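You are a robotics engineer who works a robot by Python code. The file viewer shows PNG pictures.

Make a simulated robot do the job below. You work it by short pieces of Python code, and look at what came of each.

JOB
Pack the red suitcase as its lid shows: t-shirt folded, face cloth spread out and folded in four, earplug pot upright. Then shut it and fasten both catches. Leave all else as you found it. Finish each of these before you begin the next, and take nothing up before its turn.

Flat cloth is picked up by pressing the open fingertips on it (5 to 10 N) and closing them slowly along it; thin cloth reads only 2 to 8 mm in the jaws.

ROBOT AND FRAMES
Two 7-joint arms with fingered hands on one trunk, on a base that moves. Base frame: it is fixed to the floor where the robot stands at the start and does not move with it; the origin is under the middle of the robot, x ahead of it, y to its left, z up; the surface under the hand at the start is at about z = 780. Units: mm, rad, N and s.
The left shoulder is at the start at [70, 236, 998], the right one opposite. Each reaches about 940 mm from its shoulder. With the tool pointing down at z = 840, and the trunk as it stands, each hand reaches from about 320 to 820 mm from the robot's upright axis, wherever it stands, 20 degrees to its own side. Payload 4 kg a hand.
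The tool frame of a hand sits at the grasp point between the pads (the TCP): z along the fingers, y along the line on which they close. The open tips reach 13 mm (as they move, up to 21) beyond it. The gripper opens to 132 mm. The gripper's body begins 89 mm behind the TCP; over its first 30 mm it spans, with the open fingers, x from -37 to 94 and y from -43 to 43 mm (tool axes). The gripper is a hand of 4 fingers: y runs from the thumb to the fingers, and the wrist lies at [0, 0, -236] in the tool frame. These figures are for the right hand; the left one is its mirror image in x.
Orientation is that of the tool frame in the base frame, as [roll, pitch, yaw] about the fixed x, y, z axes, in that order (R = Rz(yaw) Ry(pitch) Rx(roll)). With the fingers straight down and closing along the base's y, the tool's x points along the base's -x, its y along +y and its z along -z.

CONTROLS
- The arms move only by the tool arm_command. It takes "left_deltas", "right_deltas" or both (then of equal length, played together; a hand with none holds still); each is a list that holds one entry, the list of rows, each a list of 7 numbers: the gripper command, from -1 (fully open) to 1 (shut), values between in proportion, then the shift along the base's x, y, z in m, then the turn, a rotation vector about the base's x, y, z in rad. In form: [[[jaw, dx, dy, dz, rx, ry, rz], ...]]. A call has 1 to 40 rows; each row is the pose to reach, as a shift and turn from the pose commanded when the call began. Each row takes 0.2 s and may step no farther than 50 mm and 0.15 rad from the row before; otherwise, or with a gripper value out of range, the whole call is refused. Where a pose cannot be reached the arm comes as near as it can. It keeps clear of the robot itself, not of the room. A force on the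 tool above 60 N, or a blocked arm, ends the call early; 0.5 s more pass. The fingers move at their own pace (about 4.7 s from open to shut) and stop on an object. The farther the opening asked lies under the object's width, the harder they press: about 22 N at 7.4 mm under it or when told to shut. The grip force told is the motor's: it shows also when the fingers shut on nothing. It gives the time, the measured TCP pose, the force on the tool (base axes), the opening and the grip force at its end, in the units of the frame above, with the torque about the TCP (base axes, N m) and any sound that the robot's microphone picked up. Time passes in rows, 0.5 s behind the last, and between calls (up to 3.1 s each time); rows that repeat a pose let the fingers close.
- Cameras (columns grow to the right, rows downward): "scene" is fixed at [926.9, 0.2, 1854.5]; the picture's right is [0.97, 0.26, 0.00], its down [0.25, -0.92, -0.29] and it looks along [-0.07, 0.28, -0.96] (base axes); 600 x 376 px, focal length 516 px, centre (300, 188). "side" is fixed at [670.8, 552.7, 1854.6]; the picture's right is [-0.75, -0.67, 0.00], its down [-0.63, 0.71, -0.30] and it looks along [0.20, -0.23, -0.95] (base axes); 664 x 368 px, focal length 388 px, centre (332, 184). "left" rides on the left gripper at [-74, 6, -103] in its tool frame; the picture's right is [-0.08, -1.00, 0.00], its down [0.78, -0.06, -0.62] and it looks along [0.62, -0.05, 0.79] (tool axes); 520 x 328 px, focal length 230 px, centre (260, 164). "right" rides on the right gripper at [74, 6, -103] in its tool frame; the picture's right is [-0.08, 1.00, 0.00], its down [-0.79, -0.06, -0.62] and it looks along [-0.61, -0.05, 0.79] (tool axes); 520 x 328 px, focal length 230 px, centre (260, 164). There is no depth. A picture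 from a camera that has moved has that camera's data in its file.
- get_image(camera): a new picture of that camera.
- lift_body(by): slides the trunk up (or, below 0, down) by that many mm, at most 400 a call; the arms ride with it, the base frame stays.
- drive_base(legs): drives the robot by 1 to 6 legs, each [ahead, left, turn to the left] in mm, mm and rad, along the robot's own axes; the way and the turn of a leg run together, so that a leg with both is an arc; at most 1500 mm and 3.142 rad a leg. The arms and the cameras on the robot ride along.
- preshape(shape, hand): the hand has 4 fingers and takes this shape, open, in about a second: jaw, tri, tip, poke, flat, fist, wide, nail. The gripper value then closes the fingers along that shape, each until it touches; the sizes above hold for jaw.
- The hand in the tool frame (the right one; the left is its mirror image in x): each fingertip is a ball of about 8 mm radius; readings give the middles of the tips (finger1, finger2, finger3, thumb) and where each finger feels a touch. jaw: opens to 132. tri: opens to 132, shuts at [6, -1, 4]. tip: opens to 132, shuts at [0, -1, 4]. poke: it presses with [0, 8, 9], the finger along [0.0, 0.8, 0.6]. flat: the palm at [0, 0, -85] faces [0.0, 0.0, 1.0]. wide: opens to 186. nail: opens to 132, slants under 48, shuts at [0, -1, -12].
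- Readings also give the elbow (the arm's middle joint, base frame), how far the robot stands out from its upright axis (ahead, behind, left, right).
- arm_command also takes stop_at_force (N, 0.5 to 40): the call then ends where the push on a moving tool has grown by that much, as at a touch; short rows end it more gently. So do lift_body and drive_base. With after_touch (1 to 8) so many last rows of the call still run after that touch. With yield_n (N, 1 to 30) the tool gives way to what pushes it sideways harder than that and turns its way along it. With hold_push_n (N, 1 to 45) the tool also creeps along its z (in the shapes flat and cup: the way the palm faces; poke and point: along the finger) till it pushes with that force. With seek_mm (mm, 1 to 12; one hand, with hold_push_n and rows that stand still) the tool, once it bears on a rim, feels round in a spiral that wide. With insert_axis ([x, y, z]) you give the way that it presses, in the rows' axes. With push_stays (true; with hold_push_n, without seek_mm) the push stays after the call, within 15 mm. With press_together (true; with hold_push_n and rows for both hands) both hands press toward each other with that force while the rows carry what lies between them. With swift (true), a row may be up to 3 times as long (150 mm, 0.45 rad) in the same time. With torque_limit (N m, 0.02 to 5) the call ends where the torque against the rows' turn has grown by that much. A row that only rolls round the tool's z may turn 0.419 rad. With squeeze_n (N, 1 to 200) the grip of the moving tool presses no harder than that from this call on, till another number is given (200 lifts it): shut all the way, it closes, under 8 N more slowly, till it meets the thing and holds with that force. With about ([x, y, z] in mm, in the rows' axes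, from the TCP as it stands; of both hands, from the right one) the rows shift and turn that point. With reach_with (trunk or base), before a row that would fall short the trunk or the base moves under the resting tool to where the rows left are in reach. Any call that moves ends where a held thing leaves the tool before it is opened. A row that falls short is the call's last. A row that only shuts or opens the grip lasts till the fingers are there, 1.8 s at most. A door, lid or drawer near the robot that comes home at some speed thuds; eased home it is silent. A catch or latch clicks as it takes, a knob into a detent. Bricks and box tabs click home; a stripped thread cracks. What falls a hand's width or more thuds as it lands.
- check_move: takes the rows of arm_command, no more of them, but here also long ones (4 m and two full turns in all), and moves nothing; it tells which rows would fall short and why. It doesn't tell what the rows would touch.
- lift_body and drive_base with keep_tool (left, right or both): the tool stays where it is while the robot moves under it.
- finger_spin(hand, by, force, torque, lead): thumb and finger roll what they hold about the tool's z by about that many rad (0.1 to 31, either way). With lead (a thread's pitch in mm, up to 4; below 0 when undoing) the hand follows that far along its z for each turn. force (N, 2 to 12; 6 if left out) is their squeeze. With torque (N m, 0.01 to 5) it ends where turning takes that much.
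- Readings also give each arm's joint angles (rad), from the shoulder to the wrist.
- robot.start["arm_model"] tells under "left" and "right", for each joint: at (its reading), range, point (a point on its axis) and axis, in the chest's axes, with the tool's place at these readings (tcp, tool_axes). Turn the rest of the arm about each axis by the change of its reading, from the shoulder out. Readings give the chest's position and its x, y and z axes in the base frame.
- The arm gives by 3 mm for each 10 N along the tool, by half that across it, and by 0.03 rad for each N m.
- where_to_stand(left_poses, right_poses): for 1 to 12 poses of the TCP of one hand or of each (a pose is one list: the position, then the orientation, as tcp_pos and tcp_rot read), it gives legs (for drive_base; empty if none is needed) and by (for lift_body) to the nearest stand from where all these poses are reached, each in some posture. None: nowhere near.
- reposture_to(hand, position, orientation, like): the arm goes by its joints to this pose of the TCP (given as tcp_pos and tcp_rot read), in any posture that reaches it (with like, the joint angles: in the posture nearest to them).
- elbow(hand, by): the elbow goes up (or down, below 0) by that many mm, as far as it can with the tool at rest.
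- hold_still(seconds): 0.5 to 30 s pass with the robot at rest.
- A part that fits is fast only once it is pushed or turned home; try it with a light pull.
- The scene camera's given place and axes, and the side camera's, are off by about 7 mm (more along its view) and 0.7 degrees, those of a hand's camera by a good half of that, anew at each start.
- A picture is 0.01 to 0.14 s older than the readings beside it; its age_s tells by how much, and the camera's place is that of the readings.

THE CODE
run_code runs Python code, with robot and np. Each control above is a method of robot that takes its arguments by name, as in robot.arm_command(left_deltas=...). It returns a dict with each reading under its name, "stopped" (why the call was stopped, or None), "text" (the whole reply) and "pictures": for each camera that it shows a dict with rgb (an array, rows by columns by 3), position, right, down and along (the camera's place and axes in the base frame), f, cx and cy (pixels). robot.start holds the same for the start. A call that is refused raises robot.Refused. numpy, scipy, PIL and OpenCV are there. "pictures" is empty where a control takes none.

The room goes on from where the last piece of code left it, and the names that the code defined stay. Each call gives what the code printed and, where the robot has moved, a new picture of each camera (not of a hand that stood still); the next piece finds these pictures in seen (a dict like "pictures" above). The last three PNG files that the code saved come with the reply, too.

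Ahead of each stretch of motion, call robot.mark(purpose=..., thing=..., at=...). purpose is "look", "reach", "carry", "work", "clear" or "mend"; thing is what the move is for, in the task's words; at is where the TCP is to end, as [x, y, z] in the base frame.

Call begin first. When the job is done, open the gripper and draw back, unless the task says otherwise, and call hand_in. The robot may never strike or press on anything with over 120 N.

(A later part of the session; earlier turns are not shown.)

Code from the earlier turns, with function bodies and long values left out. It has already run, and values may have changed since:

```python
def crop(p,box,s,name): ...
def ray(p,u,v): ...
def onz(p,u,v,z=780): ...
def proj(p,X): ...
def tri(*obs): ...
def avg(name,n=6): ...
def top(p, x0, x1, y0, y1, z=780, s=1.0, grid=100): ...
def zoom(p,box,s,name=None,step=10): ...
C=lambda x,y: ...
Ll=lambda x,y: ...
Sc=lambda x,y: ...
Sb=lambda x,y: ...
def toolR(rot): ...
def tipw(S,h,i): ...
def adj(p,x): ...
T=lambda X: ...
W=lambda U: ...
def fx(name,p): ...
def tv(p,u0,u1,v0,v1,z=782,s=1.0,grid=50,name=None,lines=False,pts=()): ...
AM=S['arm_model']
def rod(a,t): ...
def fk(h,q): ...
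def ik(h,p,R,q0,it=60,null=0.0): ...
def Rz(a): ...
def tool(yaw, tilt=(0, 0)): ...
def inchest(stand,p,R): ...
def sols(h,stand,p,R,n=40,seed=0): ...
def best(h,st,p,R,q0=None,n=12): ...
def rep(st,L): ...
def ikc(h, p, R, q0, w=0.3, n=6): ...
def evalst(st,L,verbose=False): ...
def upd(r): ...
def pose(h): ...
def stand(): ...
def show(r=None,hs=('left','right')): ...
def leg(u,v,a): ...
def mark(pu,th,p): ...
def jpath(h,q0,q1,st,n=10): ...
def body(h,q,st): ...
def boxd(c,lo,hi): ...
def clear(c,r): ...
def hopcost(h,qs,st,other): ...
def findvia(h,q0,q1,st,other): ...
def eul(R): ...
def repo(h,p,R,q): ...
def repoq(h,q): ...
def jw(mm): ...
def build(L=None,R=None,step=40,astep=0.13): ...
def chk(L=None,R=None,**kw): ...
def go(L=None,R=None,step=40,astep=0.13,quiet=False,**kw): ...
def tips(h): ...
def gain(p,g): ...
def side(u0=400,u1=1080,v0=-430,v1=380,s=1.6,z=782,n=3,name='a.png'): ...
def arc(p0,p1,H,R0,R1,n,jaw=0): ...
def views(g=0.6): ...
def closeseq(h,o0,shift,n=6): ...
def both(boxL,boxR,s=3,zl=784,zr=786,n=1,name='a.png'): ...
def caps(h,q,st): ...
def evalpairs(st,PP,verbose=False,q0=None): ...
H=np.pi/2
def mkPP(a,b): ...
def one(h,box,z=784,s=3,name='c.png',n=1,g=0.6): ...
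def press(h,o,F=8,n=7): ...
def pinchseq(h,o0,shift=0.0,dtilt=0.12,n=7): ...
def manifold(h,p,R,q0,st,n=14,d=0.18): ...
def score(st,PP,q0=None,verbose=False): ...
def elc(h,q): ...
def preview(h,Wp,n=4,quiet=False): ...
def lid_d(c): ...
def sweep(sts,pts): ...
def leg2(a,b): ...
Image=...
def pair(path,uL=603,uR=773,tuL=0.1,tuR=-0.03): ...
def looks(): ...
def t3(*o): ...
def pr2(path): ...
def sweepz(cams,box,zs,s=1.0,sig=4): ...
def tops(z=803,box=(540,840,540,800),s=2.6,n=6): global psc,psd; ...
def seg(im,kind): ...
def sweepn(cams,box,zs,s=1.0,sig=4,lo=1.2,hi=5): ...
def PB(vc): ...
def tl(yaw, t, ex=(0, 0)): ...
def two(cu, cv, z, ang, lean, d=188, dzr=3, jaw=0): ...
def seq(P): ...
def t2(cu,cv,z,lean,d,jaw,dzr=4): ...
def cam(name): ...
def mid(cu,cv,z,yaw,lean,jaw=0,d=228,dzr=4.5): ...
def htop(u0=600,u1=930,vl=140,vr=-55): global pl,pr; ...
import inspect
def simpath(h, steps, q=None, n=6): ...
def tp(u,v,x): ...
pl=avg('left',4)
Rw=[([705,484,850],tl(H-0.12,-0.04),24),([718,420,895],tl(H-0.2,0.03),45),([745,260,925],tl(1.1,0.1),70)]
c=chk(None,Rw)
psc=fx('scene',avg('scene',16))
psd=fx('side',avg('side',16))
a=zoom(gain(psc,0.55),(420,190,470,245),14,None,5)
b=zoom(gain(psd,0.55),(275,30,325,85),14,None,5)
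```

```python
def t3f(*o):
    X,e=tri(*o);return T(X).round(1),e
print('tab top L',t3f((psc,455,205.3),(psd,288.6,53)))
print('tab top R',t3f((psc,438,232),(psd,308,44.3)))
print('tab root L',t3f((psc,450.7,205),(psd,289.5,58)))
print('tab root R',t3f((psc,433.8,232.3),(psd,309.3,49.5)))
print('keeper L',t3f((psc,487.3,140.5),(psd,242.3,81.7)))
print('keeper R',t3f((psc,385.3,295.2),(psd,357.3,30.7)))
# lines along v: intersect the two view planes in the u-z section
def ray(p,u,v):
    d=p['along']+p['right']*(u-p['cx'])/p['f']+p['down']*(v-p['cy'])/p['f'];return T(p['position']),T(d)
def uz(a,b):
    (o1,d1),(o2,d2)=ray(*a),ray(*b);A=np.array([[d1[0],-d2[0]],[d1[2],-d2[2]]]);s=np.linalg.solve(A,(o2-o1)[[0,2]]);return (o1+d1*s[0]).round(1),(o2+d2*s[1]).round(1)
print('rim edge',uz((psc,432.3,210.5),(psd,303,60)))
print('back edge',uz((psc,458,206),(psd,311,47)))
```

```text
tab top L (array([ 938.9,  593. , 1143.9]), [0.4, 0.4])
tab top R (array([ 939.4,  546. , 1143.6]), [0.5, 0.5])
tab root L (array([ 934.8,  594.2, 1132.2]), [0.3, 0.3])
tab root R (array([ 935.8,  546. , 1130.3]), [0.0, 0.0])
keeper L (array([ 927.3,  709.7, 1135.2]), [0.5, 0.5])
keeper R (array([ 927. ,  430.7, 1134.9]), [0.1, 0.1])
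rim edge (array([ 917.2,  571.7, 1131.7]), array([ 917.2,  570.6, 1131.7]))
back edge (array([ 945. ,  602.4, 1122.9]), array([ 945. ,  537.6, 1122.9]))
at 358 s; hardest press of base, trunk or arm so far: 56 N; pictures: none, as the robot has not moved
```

```python
rayT=ray
def ray(p,u,v):
    d=p['along']+p['right']*(u-p['cx'])/p['f']+p['down']*(v-p['cy'])/p['f'];return np.array(p['position'],float),d/np.linalg.norm(d)
def uz(a,b):
    (o1,d1),(o2,d2)=rayT(*a),rayT(*b);A=np.array([[d1[0],-d2[0]],[d1[2],-d2[2]]]);s=np.linalg.solve(A,(o2-o1)[[0,2]]);return (o1+d1*s[0]).round(1),(o2+d2*s[1]).round(1)
print(t3f((psc,455,205.3),(psd,288.6,53)));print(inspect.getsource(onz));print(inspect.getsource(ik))
print(AM['left']['rg'])
HG=np.array([840,0,838.])
def lidp(th,a,n,v):return HG+np.array([-np.cos(th),0,np.sin(th)])*a+np.array([np.sin(th),0,np.cos(th)])*n+[0,v,0]
A=np.array(stand());Qg=tl(H,0.0)
for C in [(330,260,0.3,1389),(330,260,0.45,1389),(300,260,0.3,1389)]:
    st=[(A,([600,898,900],Qg)),(A,([600,898,811],Qg)),(A,([600,898,920],Qg)),(C,([588,490,920],Qg)),(C,([588,490,817],Qg)),(C,([588,490,920],Qg)),(C,([750,570,1150],tl(0.3,0.5))),(C,([936,570,1190],tl(0,0.0)))]
    for d in (104.7,90,70,50,30,15,0):
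        th=np.radians(d);st.append((C,(lidp(th,319,20.5,570),tl(0,np.interp(d,[0,104.7],[1.25,-0.05])))))
    simpath('left',st);print()
```

```text
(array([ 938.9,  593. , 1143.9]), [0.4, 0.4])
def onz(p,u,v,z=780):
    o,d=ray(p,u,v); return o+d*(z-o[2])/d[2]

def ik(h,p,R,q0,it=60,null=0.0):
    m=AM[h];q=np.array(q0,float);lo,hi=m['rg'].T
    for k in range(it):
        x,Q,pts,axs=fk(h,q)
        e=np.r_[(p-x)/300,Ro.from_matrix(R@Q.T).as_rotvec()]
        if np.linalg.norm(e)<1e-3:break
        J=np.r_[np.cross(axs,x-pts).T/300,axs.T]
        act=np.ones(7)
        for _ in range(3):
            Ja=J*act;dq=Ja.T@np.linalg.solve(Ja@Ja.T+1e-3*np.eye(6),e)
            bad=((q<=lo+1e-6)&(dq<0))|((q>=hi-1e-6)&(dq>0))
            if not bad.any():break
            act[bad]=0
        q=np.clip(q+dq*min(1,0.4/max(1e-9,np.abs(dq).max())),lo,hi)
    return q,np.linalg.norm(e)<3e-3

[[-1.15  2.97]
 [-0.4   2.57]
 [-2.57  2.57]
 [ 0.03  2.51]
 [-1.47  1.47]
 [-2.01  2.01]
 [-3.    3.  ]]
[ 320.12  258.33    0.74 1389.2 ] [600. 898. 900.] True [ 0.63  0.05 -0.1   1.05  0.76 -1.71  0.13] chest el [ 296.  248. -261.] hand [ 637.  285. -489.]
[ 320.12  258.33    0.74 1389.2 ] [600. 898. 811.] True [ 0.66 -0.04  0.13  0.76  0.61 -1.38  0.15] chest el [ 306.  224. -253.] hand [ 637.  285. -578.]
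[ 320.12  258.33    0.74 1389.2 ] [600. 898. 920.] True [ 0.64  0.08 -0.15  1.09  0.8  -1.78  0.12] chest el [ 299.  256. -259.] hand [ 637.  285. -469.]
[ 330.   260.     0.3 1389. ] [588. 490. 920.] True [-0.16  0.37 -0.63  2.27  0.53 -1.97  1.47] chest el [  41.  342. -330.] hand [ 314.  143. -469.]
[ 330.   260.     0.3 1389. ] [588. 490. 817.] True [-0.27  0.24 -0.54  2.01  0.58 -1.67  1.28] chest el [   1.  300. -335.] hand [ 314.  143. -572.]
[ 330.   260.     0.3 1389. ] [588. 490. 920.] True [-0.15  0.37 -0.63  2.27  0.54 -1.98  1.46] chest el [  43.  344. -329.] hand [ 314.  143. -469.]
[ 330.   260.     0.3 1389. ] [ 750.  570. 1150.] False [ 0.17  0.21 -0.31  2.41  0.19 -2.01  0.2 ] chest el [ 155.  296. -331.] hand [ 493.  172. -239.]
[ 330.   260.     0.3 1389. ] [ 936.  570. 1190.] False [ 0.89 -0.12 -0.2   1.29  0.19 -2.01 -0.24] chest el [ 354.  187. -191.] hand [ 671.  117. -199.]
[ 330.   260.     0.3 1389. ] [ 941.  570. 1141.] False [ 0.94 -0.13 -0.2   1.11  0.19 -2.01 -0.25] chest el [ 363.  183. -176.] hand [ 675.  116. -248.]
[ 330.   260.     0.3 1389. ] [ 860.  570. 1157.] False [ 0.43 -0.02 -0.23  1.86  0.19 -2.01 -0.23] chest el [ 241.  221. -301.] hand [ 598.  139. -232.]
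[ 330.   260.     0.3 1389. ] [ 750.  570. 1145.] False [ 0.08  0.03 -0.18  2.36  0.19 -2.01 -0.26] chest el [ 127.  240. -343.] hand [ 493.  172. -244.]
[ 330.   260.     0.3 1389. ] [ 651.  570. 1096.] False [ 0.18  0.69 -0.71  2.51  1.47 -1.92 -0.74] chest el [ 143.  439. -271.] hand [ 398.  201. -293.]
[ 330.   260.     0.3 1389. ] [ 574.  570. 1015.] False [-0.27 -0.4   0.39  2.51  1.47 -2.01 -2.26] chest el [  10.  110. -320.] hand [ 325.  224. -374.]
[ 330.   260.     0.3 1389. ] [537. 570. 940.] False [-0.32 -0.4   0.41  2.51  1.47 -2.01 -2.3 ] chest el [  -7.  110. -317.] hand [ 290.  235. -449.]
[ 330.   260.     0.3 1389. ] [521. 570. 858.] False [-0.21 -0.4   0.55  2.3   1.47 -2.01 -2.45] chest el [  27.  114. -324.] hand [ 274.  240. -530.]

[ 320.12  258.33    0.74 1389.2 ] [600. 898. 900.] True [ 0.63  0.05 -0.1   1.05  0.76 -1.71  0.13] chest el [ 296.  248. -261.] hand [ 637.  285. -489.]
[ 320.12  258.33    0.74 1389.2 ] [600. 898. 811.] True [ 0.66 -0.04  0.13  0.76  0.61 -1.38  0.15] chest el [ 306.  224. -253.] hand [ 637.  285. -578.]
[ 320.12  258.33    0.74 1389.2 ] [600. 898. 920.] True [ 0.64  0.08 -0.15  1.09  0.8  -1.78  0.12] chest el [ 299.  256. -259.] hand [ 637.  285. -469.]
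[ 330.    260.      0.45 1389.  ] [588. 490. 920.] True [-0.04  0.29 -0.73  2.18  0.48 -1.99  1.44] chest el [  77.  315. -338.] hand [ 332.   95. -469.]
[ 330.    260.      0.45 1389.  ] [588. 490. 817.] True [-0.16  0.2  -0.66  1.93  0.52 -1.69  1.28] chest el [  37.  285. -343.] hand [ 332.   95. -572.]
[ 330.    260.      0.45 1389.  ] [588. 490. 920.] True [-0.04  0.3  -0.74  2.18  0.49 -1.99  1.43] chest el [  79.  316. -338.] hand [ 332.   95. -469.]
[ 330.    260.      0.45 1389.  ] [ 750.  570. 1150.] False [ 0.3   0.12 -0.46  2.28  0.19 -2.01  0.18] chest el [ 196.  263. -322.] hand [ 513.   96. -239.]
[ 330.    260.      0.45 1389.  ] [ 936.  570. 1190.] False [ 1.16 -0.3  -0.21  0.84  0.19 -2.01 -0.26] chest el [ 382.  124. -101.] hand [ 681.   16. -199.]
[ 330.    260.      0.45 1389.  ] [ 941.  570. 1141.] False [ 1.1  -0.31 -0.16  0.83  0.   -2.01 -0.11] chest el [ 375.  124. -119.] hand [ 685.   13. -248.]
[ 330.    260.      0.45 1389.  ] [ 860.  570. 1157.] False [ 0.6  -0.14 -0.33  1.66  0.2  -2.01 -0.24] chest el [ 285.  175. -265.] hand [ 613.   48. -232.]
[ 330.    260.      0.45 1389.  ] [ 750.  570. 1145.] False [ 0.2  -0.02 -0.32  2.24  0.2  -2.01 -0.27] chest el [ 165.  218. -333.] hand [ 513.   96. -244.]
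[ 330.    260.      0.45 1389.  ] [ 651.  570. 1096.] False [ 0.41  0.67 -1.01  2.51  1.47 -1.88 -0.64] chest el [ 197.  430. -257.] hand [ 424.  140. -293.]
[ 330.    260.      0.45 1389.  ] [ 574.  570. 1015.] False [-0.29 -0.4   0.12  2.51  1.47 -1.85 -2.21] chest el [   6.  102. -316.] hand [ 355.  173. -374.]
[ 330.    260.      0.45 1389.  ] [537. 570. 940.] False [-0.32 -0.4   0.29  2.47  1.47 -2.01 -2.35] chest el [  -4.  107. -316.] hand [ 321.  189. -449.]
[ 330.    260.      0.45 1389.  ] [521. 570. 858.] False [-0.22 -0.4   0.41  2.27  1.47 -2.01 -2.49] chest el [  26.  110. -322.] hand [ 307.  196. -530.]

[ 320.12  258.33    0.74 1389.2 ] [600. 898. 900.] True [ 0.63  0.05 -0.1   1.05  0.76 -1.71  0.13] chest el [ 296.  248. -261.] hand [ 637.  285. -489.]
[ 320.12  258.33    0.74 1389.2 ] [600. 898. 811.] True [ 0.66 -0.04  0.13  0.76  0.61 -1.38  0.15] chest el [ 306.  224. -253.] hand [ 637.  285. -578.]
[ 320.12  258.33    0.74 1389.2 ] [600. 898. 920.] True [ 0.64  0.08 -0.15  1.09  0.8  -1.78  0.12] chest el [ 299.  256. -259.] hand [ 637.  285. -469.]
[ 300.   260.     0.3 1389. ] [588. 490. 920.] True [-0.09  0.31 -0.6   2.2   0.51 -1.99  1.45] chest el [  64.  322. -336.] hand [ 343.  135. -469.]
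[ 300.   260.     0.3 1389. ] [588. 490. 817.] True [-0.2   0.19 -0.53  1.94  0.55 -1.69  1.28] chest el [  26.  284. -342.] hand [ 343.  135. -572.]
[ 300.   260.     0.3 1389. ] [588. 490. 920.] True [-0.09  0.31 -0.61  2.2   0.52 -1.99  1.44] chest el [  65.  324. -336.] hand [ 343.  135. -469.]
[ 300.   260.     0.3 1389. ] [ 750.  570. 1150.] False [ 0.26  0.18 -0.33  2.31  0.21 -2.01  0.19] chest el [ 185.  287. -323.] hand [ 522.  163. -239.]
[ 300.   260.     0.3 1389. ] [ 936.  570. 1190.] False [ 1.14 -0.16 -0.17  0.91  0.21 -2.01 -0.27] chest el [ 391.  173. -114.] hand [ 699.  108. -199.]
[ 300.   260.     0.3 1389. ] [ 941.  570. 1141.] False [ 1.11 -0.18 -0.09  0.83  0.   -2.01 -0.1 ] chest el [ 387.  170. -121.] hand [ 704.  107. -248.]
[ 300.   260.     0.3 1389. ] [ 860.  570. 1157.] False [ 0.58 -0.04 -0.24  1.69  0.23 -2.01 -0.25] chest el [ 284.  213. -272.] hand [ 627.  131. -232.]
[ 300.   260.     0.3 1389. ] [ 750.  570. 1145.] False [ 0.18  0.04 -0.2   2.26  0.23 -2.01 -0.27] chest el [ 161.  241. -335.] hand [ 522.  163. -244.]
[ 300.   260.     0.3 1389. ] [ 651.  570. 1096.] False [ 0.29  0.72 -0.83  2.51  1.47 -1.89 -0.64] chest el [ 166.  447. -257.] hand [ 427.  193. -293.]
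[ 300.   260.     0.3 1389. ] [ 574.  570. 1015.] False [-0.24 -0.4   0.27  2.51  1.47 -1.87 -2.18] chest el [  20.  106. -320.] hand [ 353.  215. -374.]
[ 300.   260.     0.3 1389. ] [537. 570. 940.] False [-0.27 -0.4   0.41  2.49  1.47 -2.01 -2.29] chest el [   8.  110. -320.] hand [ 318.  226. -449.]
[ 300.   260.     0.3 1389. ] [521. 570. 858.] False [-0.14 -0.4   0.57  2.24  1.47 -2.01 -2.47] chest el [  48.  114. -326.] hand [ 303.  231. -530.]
at 358 s; hardest press of base, trunk or arm so far: 56 N; pictures: none, as the robot has not moved
```

```python
import itertools
def lidpath(p0=0.2,pe=1.0):
    out=[]
    for d in (104.7,95,82,70,60,50,40,30,15,0):
        th=np.radians(d);out.append((lidp(th,319,20.5,570),tl(0,np.interp(d,[0,40,82,104.7],[pe,0.8,p0+0.2,p0]))))
    return out
res=[]
for u,hd,z in itertools.product((180,220,260,300,340),(0.0,0.15,0.3,0.45),(1390,1445)):
    res.append((score((u,260,hd,z),[(w,None) for w in lidpath()]),u,hd,z))
res.sort(reverse=True);print(res[:10])
score((res[0][1],260,res[0][2],res[0][3]),[(w,None) for w in lidpath()],verbose=True)
```

```text
[(-0.1, 220, 0.3, 1445), (-1.0, 340, 0.45, 1445), (-1.0, 340, 0.45, 1390), (-1.0, 340, 0.3, 1445), (-1.0, 340, 0.3, 1390), (-1.0, 340, 0.15, 1445), (-1.0, 340, 0.15, 1390), (-1.0, 340, 0.0, 1445), (-1.0, 340, 0.0, 1390), (-1.0, 300, 0.45, 1445)]
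   left [ 941.  570. 1141.] [ 1.11 -0.19 -0.06  0.69 -0.04 -1.6  -0.07] el [ 539.  535. 1322.]
   left [ 888.  570. 1154.] [ 0.83 -0.16 -0.09  1.22 -0.02 -1.78 -0.1 ] el [ 494.  528. 1238.]
   left [ 816.  570. 1157.] [ 0.56 -0.13 -0.11  1.68  0.02 -1.86 -0.16] el [ 430.  518. 1172.]
   left [ 750.  570. 1145.] [ 0.31 -0.12 -0.1   2.    0.05 -1.82 -0.23] el [ 359.  501. 1128.]
   left [ 698.  570. 1125.] [ 0.09 -0.14 -0.07  2.2   0.1  -1.71 -0.35] el [ 289.  473. 1106.]
   left [ 651.  570. 1096.] [-0.15 -0.3  -0.    2.33  0.25 -1.51 -0.69] el [ 227.  400. 1113.]
   left [ 609.  570. 1059.] [-0.3   0.05  0.2   2.35 -1.02 -1.08  0.7 ] el [ 138.  506. 1106.]
   left [ 574.  570. 1015.] [-0.56  0.15  0.1   2.33 -0.54 -0.84  0.35] el [  52.  510. 1138.]
   left [537. 570. 940.] [-0.71  0.18  0.04  2.14 -0.31 -0.47  0.14] el [   7.  505. 1166.]
   left [521. 570. 858.] [-0.68  0.2  -0.02  1.84 -0.21 -0.13  0.06] el [  14.  512. 1161.]
at 358 s; hardest press of base, trunk or arm so far: 56 N; pictures: none, as the robot has not moved
```

```python
Qg=tl(H,0.0)
Lw=[([545,840,945],tl(1.15,0.14),72),([598,897,872],Qg,72)]
print(preview('left',Lw))
c=chk(Lw,None)
if 'every row' in c['text']:
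    mark('reach','earplug pot',[600,898,811])
    go(Lw,None)
    pl=avg('left',4);Image.fromarray(zoom(gain(pl,0.9),(0,0,520,328),2,None,20)).save('b.png')
    tv(gain(pl,0.9),540,660,830,970,z=828,s=5,grid=10,pts=tips('left'),name='c.png');
```

```text
left [545. 840. 945.] True [ 0.31  0.22 -0.25  1.68  0.69 -1.89 -0.04] el [ 264.  616. 1075.] chest [ 200.  303. -314.]
left [598. 897. 872.] True [ 0.62  0.01 -0.03  0.98  0.73 -1.62  0.12] el [ 378.  633. 1126.] chest [ 295.  238. -263.]
306
rows 8
every row is in reach
left fingertips at the last pose, as now bent (base frame): [[915.0, 666.0, 867.0], [893.0, 674.0, 867.0], [871.0, 681.0, 867.0], [859.0, 583.0, 868.0]]
 | left joints allow a turn about the tool's z of: [5.236, -3.84]
 | hardest press of base, trunk or arm so far: 56 N
 | stops so far: 2
t 360.3 stand [ 320.18  258.46    0.74 1388.8 ]
left [599.4 896.6 872. ] z [-0. -0. -1.] y [-0.  1. -0.] F [ 1.1 -0.2 -0.7] open 72.5 grip 0.0 el [ 374.  632. 1120.] q [ 0.6   0.03 -0.05  1.03  0.72 -1.64  0.15]
at 360 s; hardest press of base, trunk or arm so far: 56 N; pictures: scene, left, side, b.png, c.png
```

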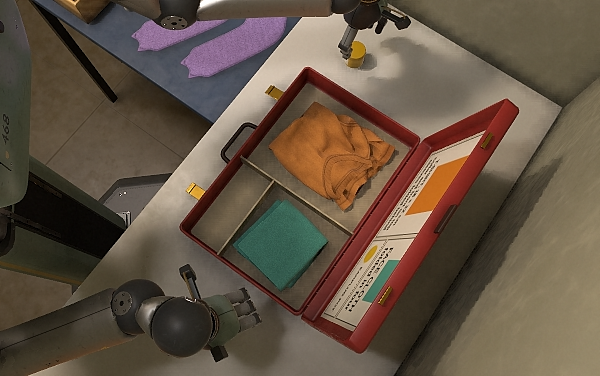

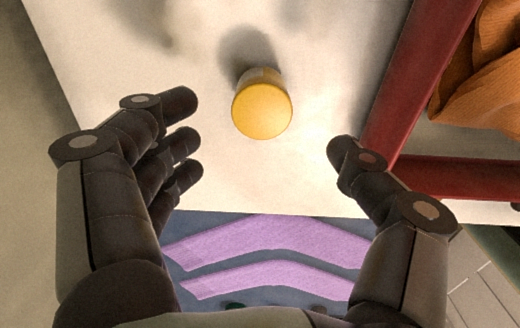

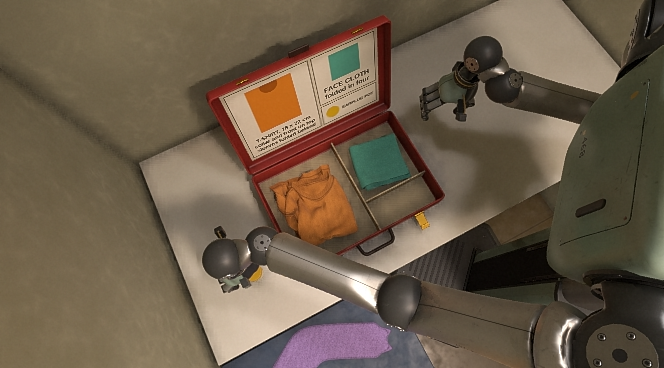

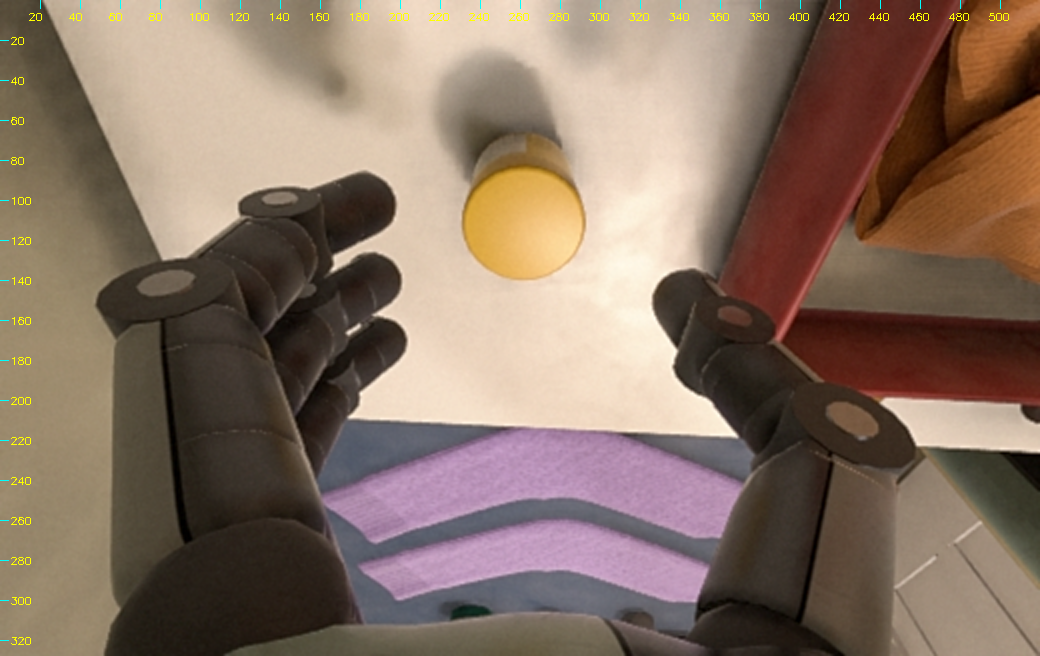

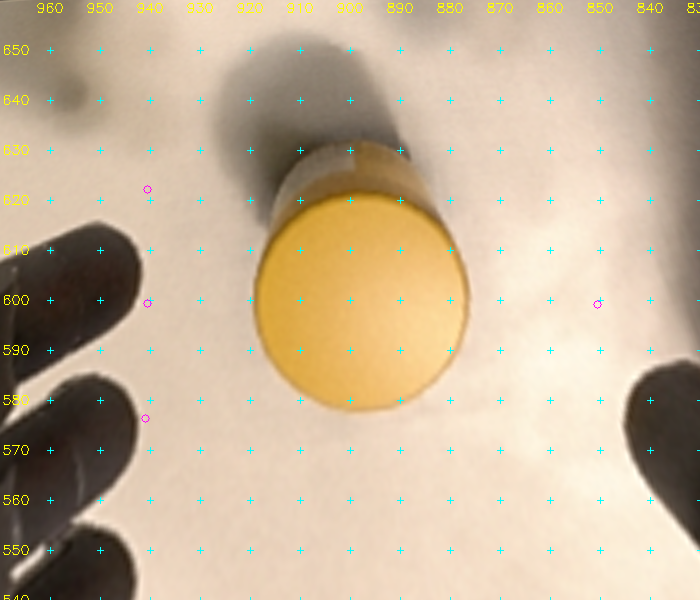

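```python
Lw=[([599.5,898,835],Qg,66),([599.5,898,812],Qg,60)]
print(preview('left',Lw))
go(Lw,None,step=25,quiet=True)
r=go([(None,None,0,2)],None,squeeze_n=10)
pl=avg('left',3);Image.fromarray(zoom(gain(pl,0.9),(0,0,520,328),2,None,20)).save('b.png')
print(tips('left'),{k:v for k,v in r.items() if 'touch' in k})
```

```text
left [600. 898. 835.] True [ 0.63 -0.02  0.06  0.86  0.64 -1.48  0.15] el [ 387.  629. 1129.] chest [ 299.  229. -260.]
left [600. 898. 812.] True [ 0.65 -0.04  0.12  0.78  0.6  -1.4   0.17] el [ 393.  629. 1133.] chest [ 303.  225. -256.]
316
 | left_touch: [[-18.0, 11.4, 4.8], [-0.5, 23.2, 3.1], [17.3, 15.0, 4.7], [-0.2, -21.7, 0.7]]
 | left joints allow a turn about the tool's z of: [6.283, -4.712]
 | hardest press of base, trunk or arm so far: 56 N
 | stops so far: 2
t 363.8 stand [ 320.21  258.36    0.74 1388.8 ]
left [598.6 898.3 812.4] z [ 0. -0. -1.] y [ 0.  1. -0.] F [ 0.9  0.4 -0.8] open 32.2 grip 7.2 el [ 390.  625. 1126.] q [ 0.62 -0.03  0.11  0.83  0.61 -1.42  0.15]
[[622.11 912.08 807.11]
 [599.37 927.46 807.69]
 [575.44 916.95 805.88]
 [599.25 870.06 809.42]] {'left_touch': [[-18.0, 11.4, 4.8], [-0.5, 23.2, 3.1], [17.3, 15.0, 4.7], [-0.2, -21.7, 0.7]]}
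at 364 s; hardest press of base, trunk or arm so far: 56 N; pictures: scene, left, side, b.png
```

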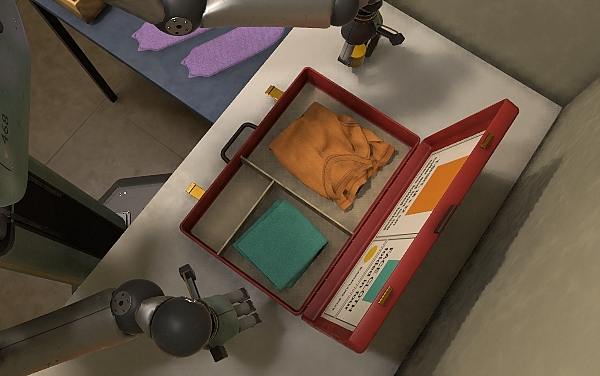

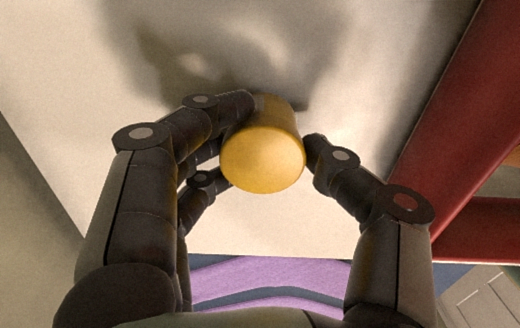

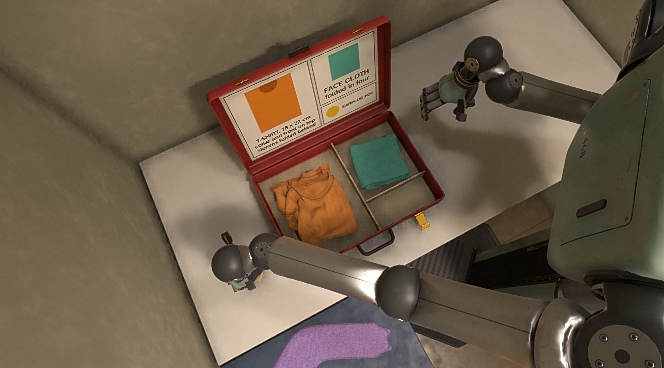

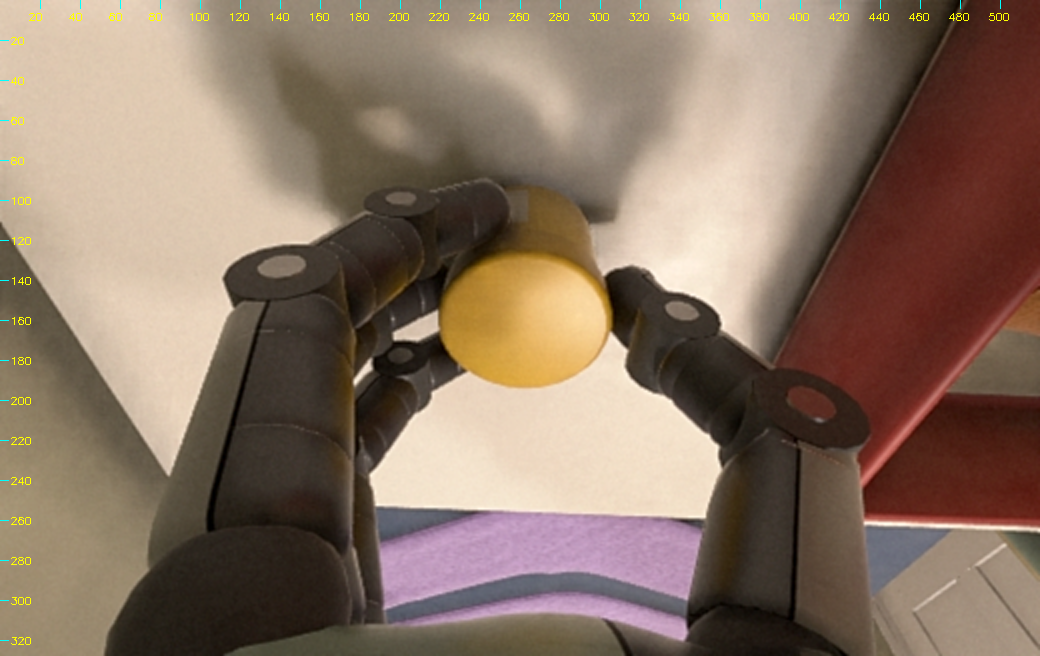

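```python
mark('carry','earplug pot',[588,485,818])
r=upd(robot.lift_body(by=55));show(r,('left',))
Lw=[([596,870,895],tl(H+0.05,0),0),([575,740,902],tl(H+0.25,0),0),([552,616,900],tl(H+0.44,0),0)]
print(preview('left',Lw))
c=chk(Lw,None)
if 'every row' in c['text']:
    go(Lw,None,quiet=True)
    r=upd(robot.drive_base(legs=[leg(225,260,0.3)]));show(r)
    pl=avg('left',3);Image.fromarray(zoom(gain(pl,0.8),(0,0,520,328),2,None,20)).save('b.png')
    tv(gain(pl,0.8),510,700,340,600,z=822,s=4,grid=10,pts=tips('left'),name='c.png');
```

```text
| left_touch: [[-17.4, 10.3, 4.2], [0.2, 21.2, 2.8], [18.3, 15.9, 5.3], [0.1, -22.3, 0.5]]
 | hardest press of base, trunk or arm so far: 56 N
 | stops so far: 2
t 365.1 stand [ 320.12  258.33    0.74 1443.8 ]
left [598.5 898.4 866.8] z [ 0. -0. -1.] y [ 0.  1. -0.] F [ 1.2  0.3 -0.9] open 31.9 grip 7.2 el [ 391.  626. 1182.] q [ 0.63 -0.04  0.11  0.83  0.63 -1.41  0.13]
left [596. 870. 895.] True [ 0.56 -0.03 -0.02  1.    0.78 -1.55  0.14] el [ 376.  611. 1167.] chest [ 278.  224. -276.]
left [575. 740. 902.] True [ 0.3   0.09 -0.47  1.44  1.14 -1.81  0.39] el [ 296.  579. 1122.] chest [ 198.  253. -322.]
left [552. 616. 900.] True [ 0.22  0.24 -0.89  1.72  1.29 -1.91  0.87] el [ 242.  585. 1114.] chest [ 162.  294. -329.]
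265
rows 10
every row is in reach
left fingertips at the last pose, as now bent (base frame): [[756.0, 398.0, 895.0], [732.0, 410.0, 895.0], [709.0, 398.0, 894.0], [736.0, 353.0, 896.0]]
 | left_touch: [[-18.7, 10.1, 3.8], [0.2, 22.2, 2.7], [18.0, 14.8, 4.5], [0.5, -22.2, 1.2]]
 | hardest press of base, trunk or arm so far: 56 N
 | stops so far: 2
t 369.9 stand [ 231.05  258.78    0.3  1443.9 ]
left [588.5 484.8 900.5] z [ 0.  0. -1.] y [0.01 1.   0.  ] F [ 1.8 -0.4 -1.3] open 32.2 grip 7.0 el [ 283.  584. 1110.] q [ 0.17  0.24 -0.84  1.76  1.17 -1.88  0.94]
right [611.   79.7 979.1] z [ 0.08  0.06 -0.99] y [0.79 0.61 0.1 ] F [-0.4  0.5  0. ] open 69.4 grip 0.1 el [ 278.  -52. 1123.] q [-0.43  0.23 -0.07  2.37  0.69 -1.88 -0.84]
at 370 s; hardest press of base, trunk or arm so far: 56 N; pictures: scene, right, left, side, b.png, c.png
```

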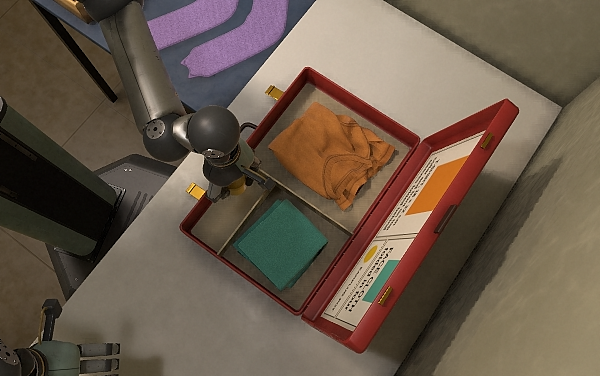

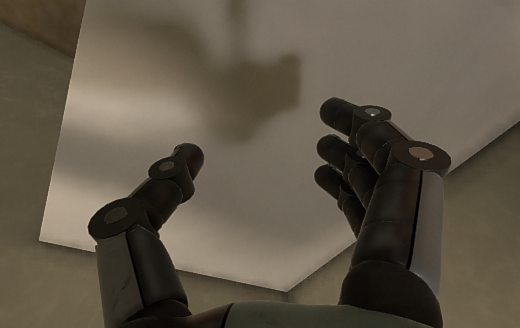

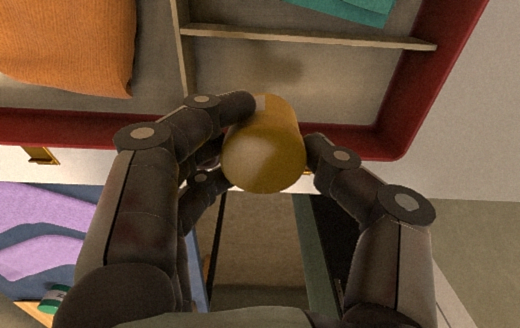

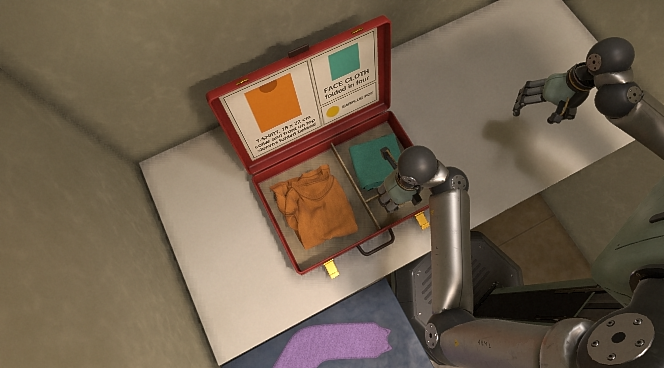

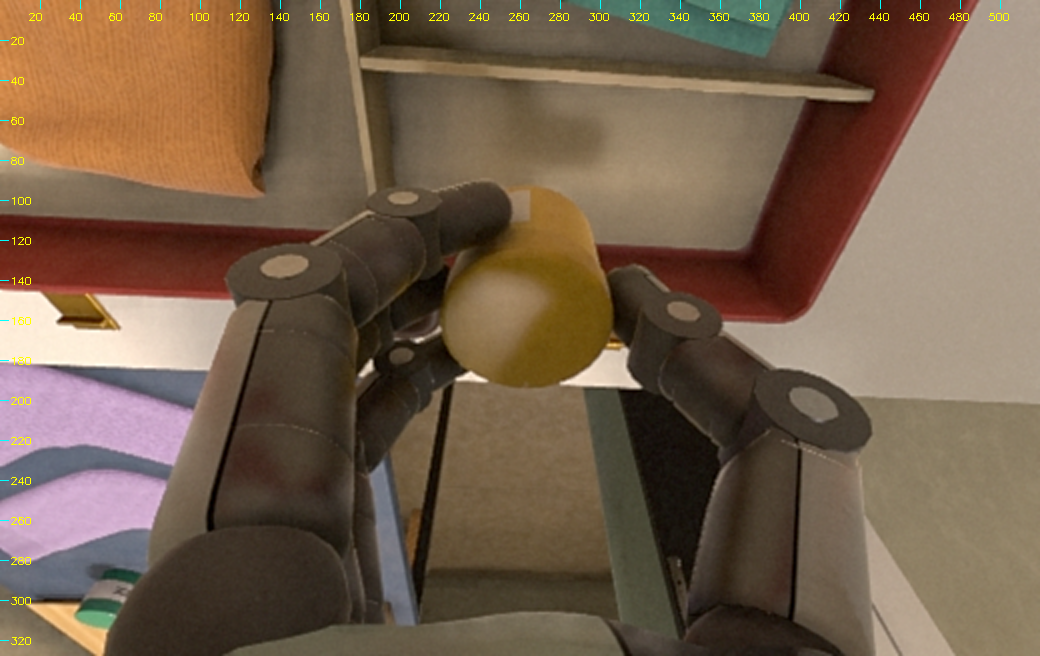

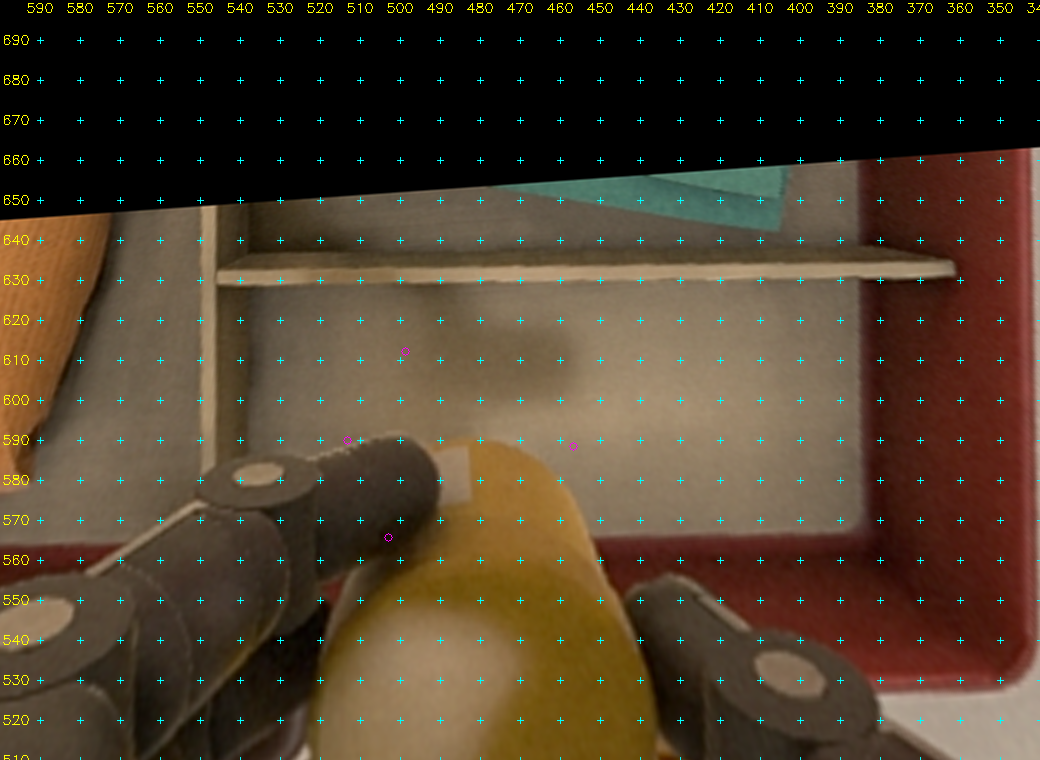

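```python
Lw=[([588.5,485,850],Qg,0),([588.5,485,826],Qg,0)]
print(preview('left',Lw))
go(Lw,None,step=25,quiet=True)
r=go([([588.5,485,814],Qg,0,4)],None,stop_at_force=2.5)
pl=avg('left',3);Image.fromarray(zoom(gain(pl,0.8),(0,0,520,328),2,None,20)).save('b.png')
```

```text
left [588. 485. 850.] True [ 0.06  0.06 -0.65  1.59  1.19 -1.67  0.73] el [ 271.  520. 1099.] chest [ 116.  237. -344.]
left [588. 485. 826.] True [ 0.02 -0.04 -0.52  1.52  1.13 -1.54  0.66] el [ 268.  484. 1099.] chest [ 102.  205. -345.]
205
STOPPED stopped in row 4 (left hand): the force on the tool changed by as much as was asked; the commanded pose now lies on the row's line, as far along as the tool got
 | left_touch: [[-17.9, 9.6, 4.3], [0.6, 20.7, 3.2], [18.0, 14.3, 5.0], [0.4, -23.6, 1.0]]
 | left joints allow a turn about the tool's z of: [6.283, -0.349]
 | hardest press of base, trunk or arm so far: 56 N
 | stops so far: 2
 | stopped in row 4 (left hand): the force on the tool changed by as much as was asked; the commanded pose now lies on the row's line, as far along as the tool got
t 372.8 stand [ 230.92  258.84    0.3  1443.8 ]
left [588.3 484.4 816. ] z [ 0.  0. -1.] y [-0.  1.  0.] F [-0.4 -0.   0.1] open 32.5 grip 8.0 el [ 264.  474. 1099.] q [ 0.   -0.07 -0.48  1.5   1.09 -1.5   0.66]
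at 373 s; hardest press of base, trunk or arm so far: 56 N; pictures: scene, left, side, b.png
```

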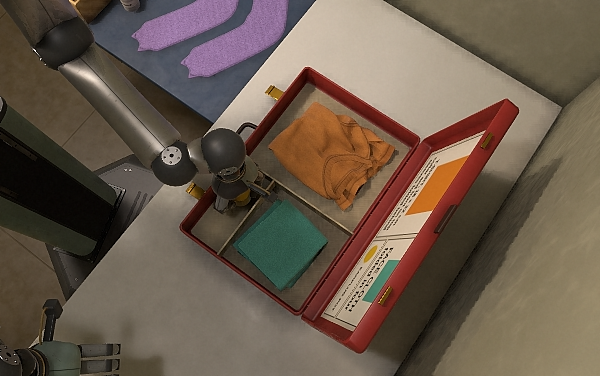

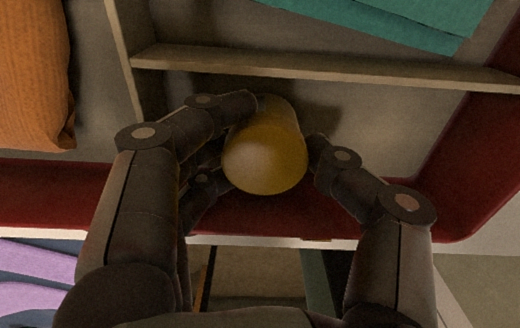

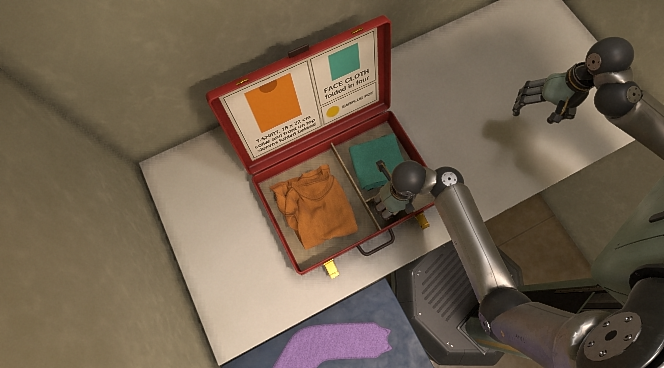

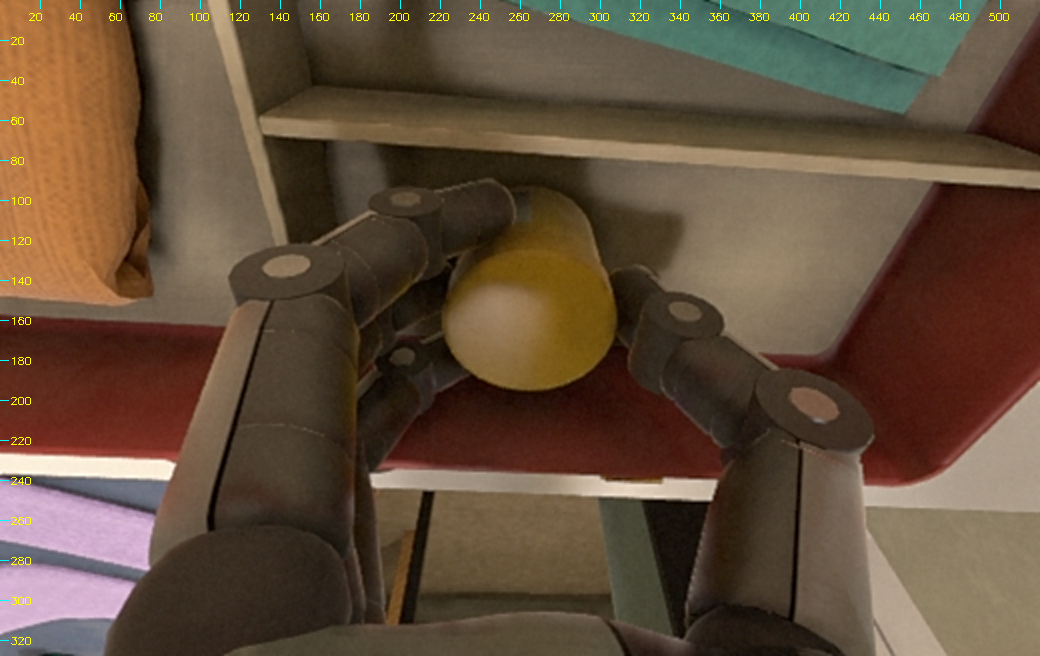

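```python
mark('clear','earplug pot',[592,490,900])
go([([588.3,484.5,816.5],Qg,58,5),([588.5,485,850],Qg,58,2),([596,492,905],tl(H-0.15,0.0,(-0.1,0)),58,2)],None,step=30)
pl=avg('left',3);Image.fromarray(zoom(gain(pl,0.8),(0,0,520,328),2,None,20)).save('b.png')
tv(gain(pl,0.8),520,660,400,560,z=834,s=4,grid=10,pts=tips('left'),name='c.png');
```

```text
| left joints allow a turn about the tool's z of: [4.887, -2.443]
 | hardest press of base, trunk or arm so far: 56 N
 | stops so far: 2
t 376.7 stand [ 230.92  258.84    0.3  1443.8 ]
left [596.2 493.4 904.2] z [ 0.1  -0.   -0.99] y [0.15 0.99 0.01] F [-0.7 -0.8 -0.5] open 58.6 grip 0.0 el [ 261.  569. 1104.] q [ 0.09  0.21 -0.75  1.82  1.16 -1.76  0.73]
at 377 s; hardest press of base, trunk or arm so far: 56 N; pictures: scene, left, side, b.png, c.png
```

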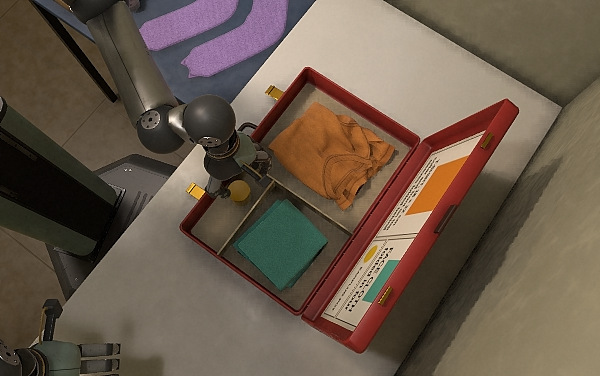

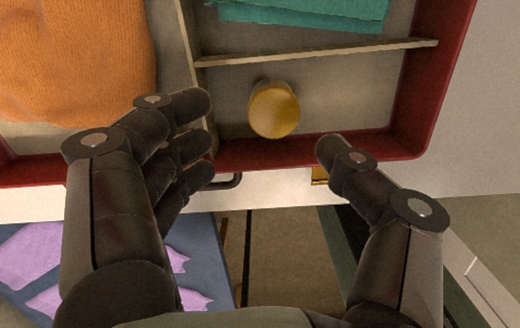

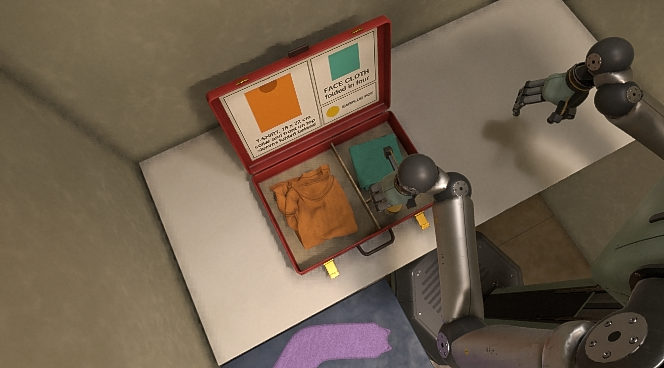

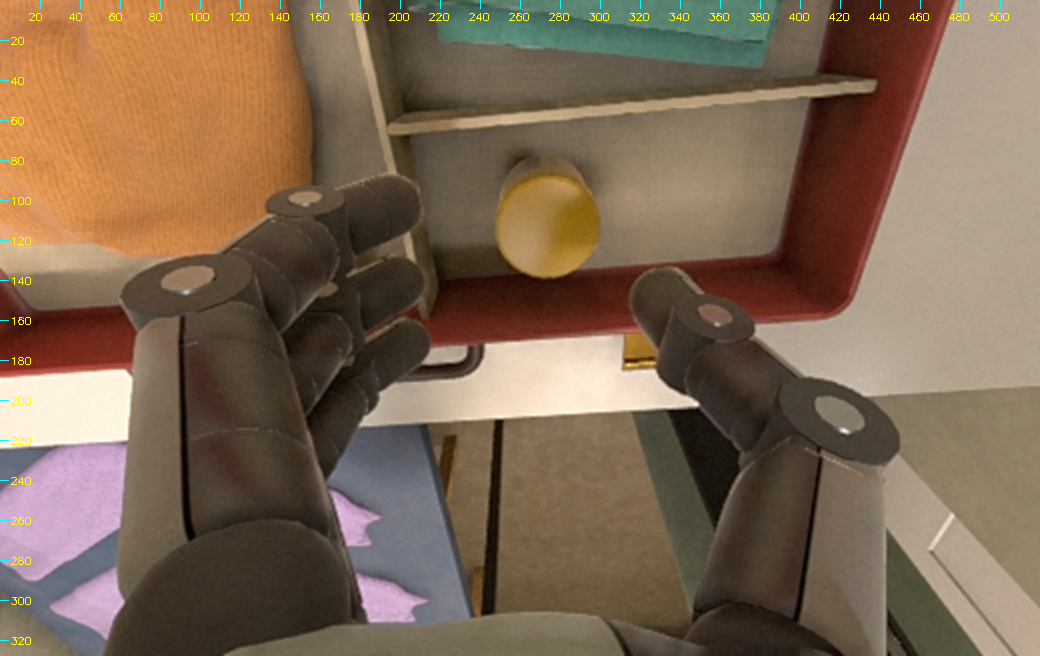

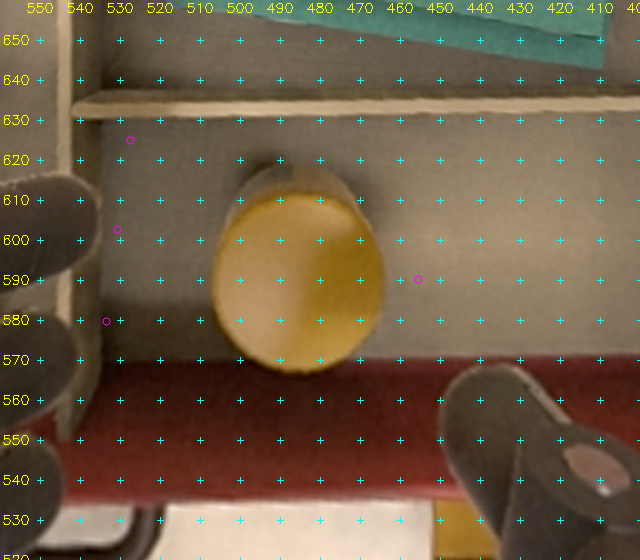

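```python
def fork(d,phi,who,a,n,o,v=574):
    th=np.radians(d);Q=tl(0,phi+H-th);tip=np.array([0,8+o/2,5]) if who=='f' else np.array([0,-10-o/2,4])
    return (lidp(th,a,n,v)-Q@tip,Q,o)
def inlid(p,d):
    th=np.radians(d);x=np.array(p)-HG;return np.array([x@[-np.cos(th),0,np.sin(th)],x@[np.sin(th),0,np.cos(th)]])
App=[([640,530,985],tl(0.9,0.35),56),([760,562,1110],tl(0.3,0.52),54),([860,574,1172],tl(0,0.46),52),fork(104.7,0.62,'f',345,38,50)]
Arc=[fork(104.7,0.58,'f',316,36,42),fork(104.7,0.56,'f',316,31,34),fork(96,0.44,'f',316,31,31),fork(88,0.34,'f',316,31,28),fork(80,0.25,'f',317,31,26),fork(72,0.16,'t',315,10,18),fork(60,0.05,'t',315,10,18),fork(50,-0.03,'t',315,10,18),fork(40,-0.13,'t',315,10,18),fork(30,-0.23,'t',315,10,18),fork(15,-0.38,'t',315,10,20),fork(0,-0.55,'t',315,10,22)]
print(preview('left',App+Arc))
c=chk(App+Arc,None,step=400,astep=3)
```

```text
left [640. 530. 985.] True [ 0.41  0.46 -1.1   1.95  0.87 -1.87  0.8 ] el [ 325.  669. 1155.] chest [ 211.  364. -289.]
left [ 760.  562. 1110.] True [ 0.42  0.24 -0.63  1.94  0.75 -1.77 -0.08] el [ 363.  613. 1144.] chest [ 231.  299. -300.]
left [ 860.  574. 1172.] True [ 0.67 -0.07 -0.28  1.56  0.58 -1.8  -0.55] el [ 464.  543. 1193.] chest [ 306.  202. -251.]
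left [ 932.  574. 1155.] True [ 0.9  -0.19 -0.17  1.08  0.52 -1.65 -0.56] el [ 520.  521. 1259.] chest [ 354.  165. -185.]
left [ 926.  574. 1130.] True [ 0.89 -0.19 -0.17  1.04  0.52 -1.63 -0.56] el [ 518.  520. 1255.] chest [ 351.  165. -189.]
left [ 925.  574. 1133.] True [ 0.91 -0.18 -0.17  1.03  0.52 -1.65 -0.55] el [ 521.  522. 1259.] chest [ 354.  165. -184.]
left [ 880.  574. 1146.] True [ 0.77 -0.1  -0.27  1.33  0.57 -1.8  -0.56] el [ 489.  538. 1218.] chest [ 329.  190. -226.]
left [ 838.  574. 1151.] True [ 0.65 -0.03 -0.32  1.57  0.6  -1.88 -0.54] el [ 455.  553. 1187.] chest [ 301.  215. -257.]
left [ 794.  574. 1151.] True [ 0.53  0.04 -0.35  1.79  0.63 -1.91 -0.53] el [ 417.  566. 1160.] chest [ 268.  239. -284.]
left [ 767.  574. 1153.] True [ 0.44  0.08 -0.35  1.93  0.64 -1.91 -0.52] el [ 389.  571. 1144.] chest [ 244.  252. -299.]
left [ 705.  574. 1129.] True [ 0.19  0.12 -0.32  2.18  0.69 -1.8  -0.59] el [ 308.  561. 1111.] chest [ 163.  265. -333.]
left [ 658.  574. 1101.] True [-0.07 -0.01 -0.23  2.32  0.76 -1.61 -0.84] el [ 237.  494. 1096.] chest [  76.  223. -348.]
left [ 616.  574. 1064.] False [-0.1  -0.4  -0.03  2.35  1.47 -1.47 -1.96] el [ 267.  373. 1124.] chest [  69.   98. -320.]
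left [ 582.  574. 1021.] False [-0.14 -0.4   0.09  2.37  1.47 -1.6  -2.05] el [ 252.  371. 1123.] chest [  53.  101. -321.]
left [547. 574. 948.] False [-0.06 -0.4   0.5   2.18  1.47 -1.96 -2.4 ] el [ 271.  389. 1118.] chest [  77.  113. -326.]
left [533. 574. 868.] False [ 0.34 -0.4   1.23  1.63  1.47 -2.01 -3.  ] el [ 374.  435. 1136.] chest [ 189.  126. -308.]
-1
rows 16
left hand would fall short: row 13, 14, 15, 16 (row 13: the arm would meet the robot's body; short by 18.0 mm and 0.017 rad; another posture of the arm reaches the last pose; with reach_with the robot looks for a place from which the rows are in reach)
left fingertips at the last pose, as now bent (base frame): [[715.0, 319.0, 897.0], [723.0, 341.0, 897.0], [731.0, 362.0, 897.0], [685.0, 355.0, 833.0]]
at 377 s; hardest press of base, trunk or arm so far: 56 N; pictures: scene, side
```

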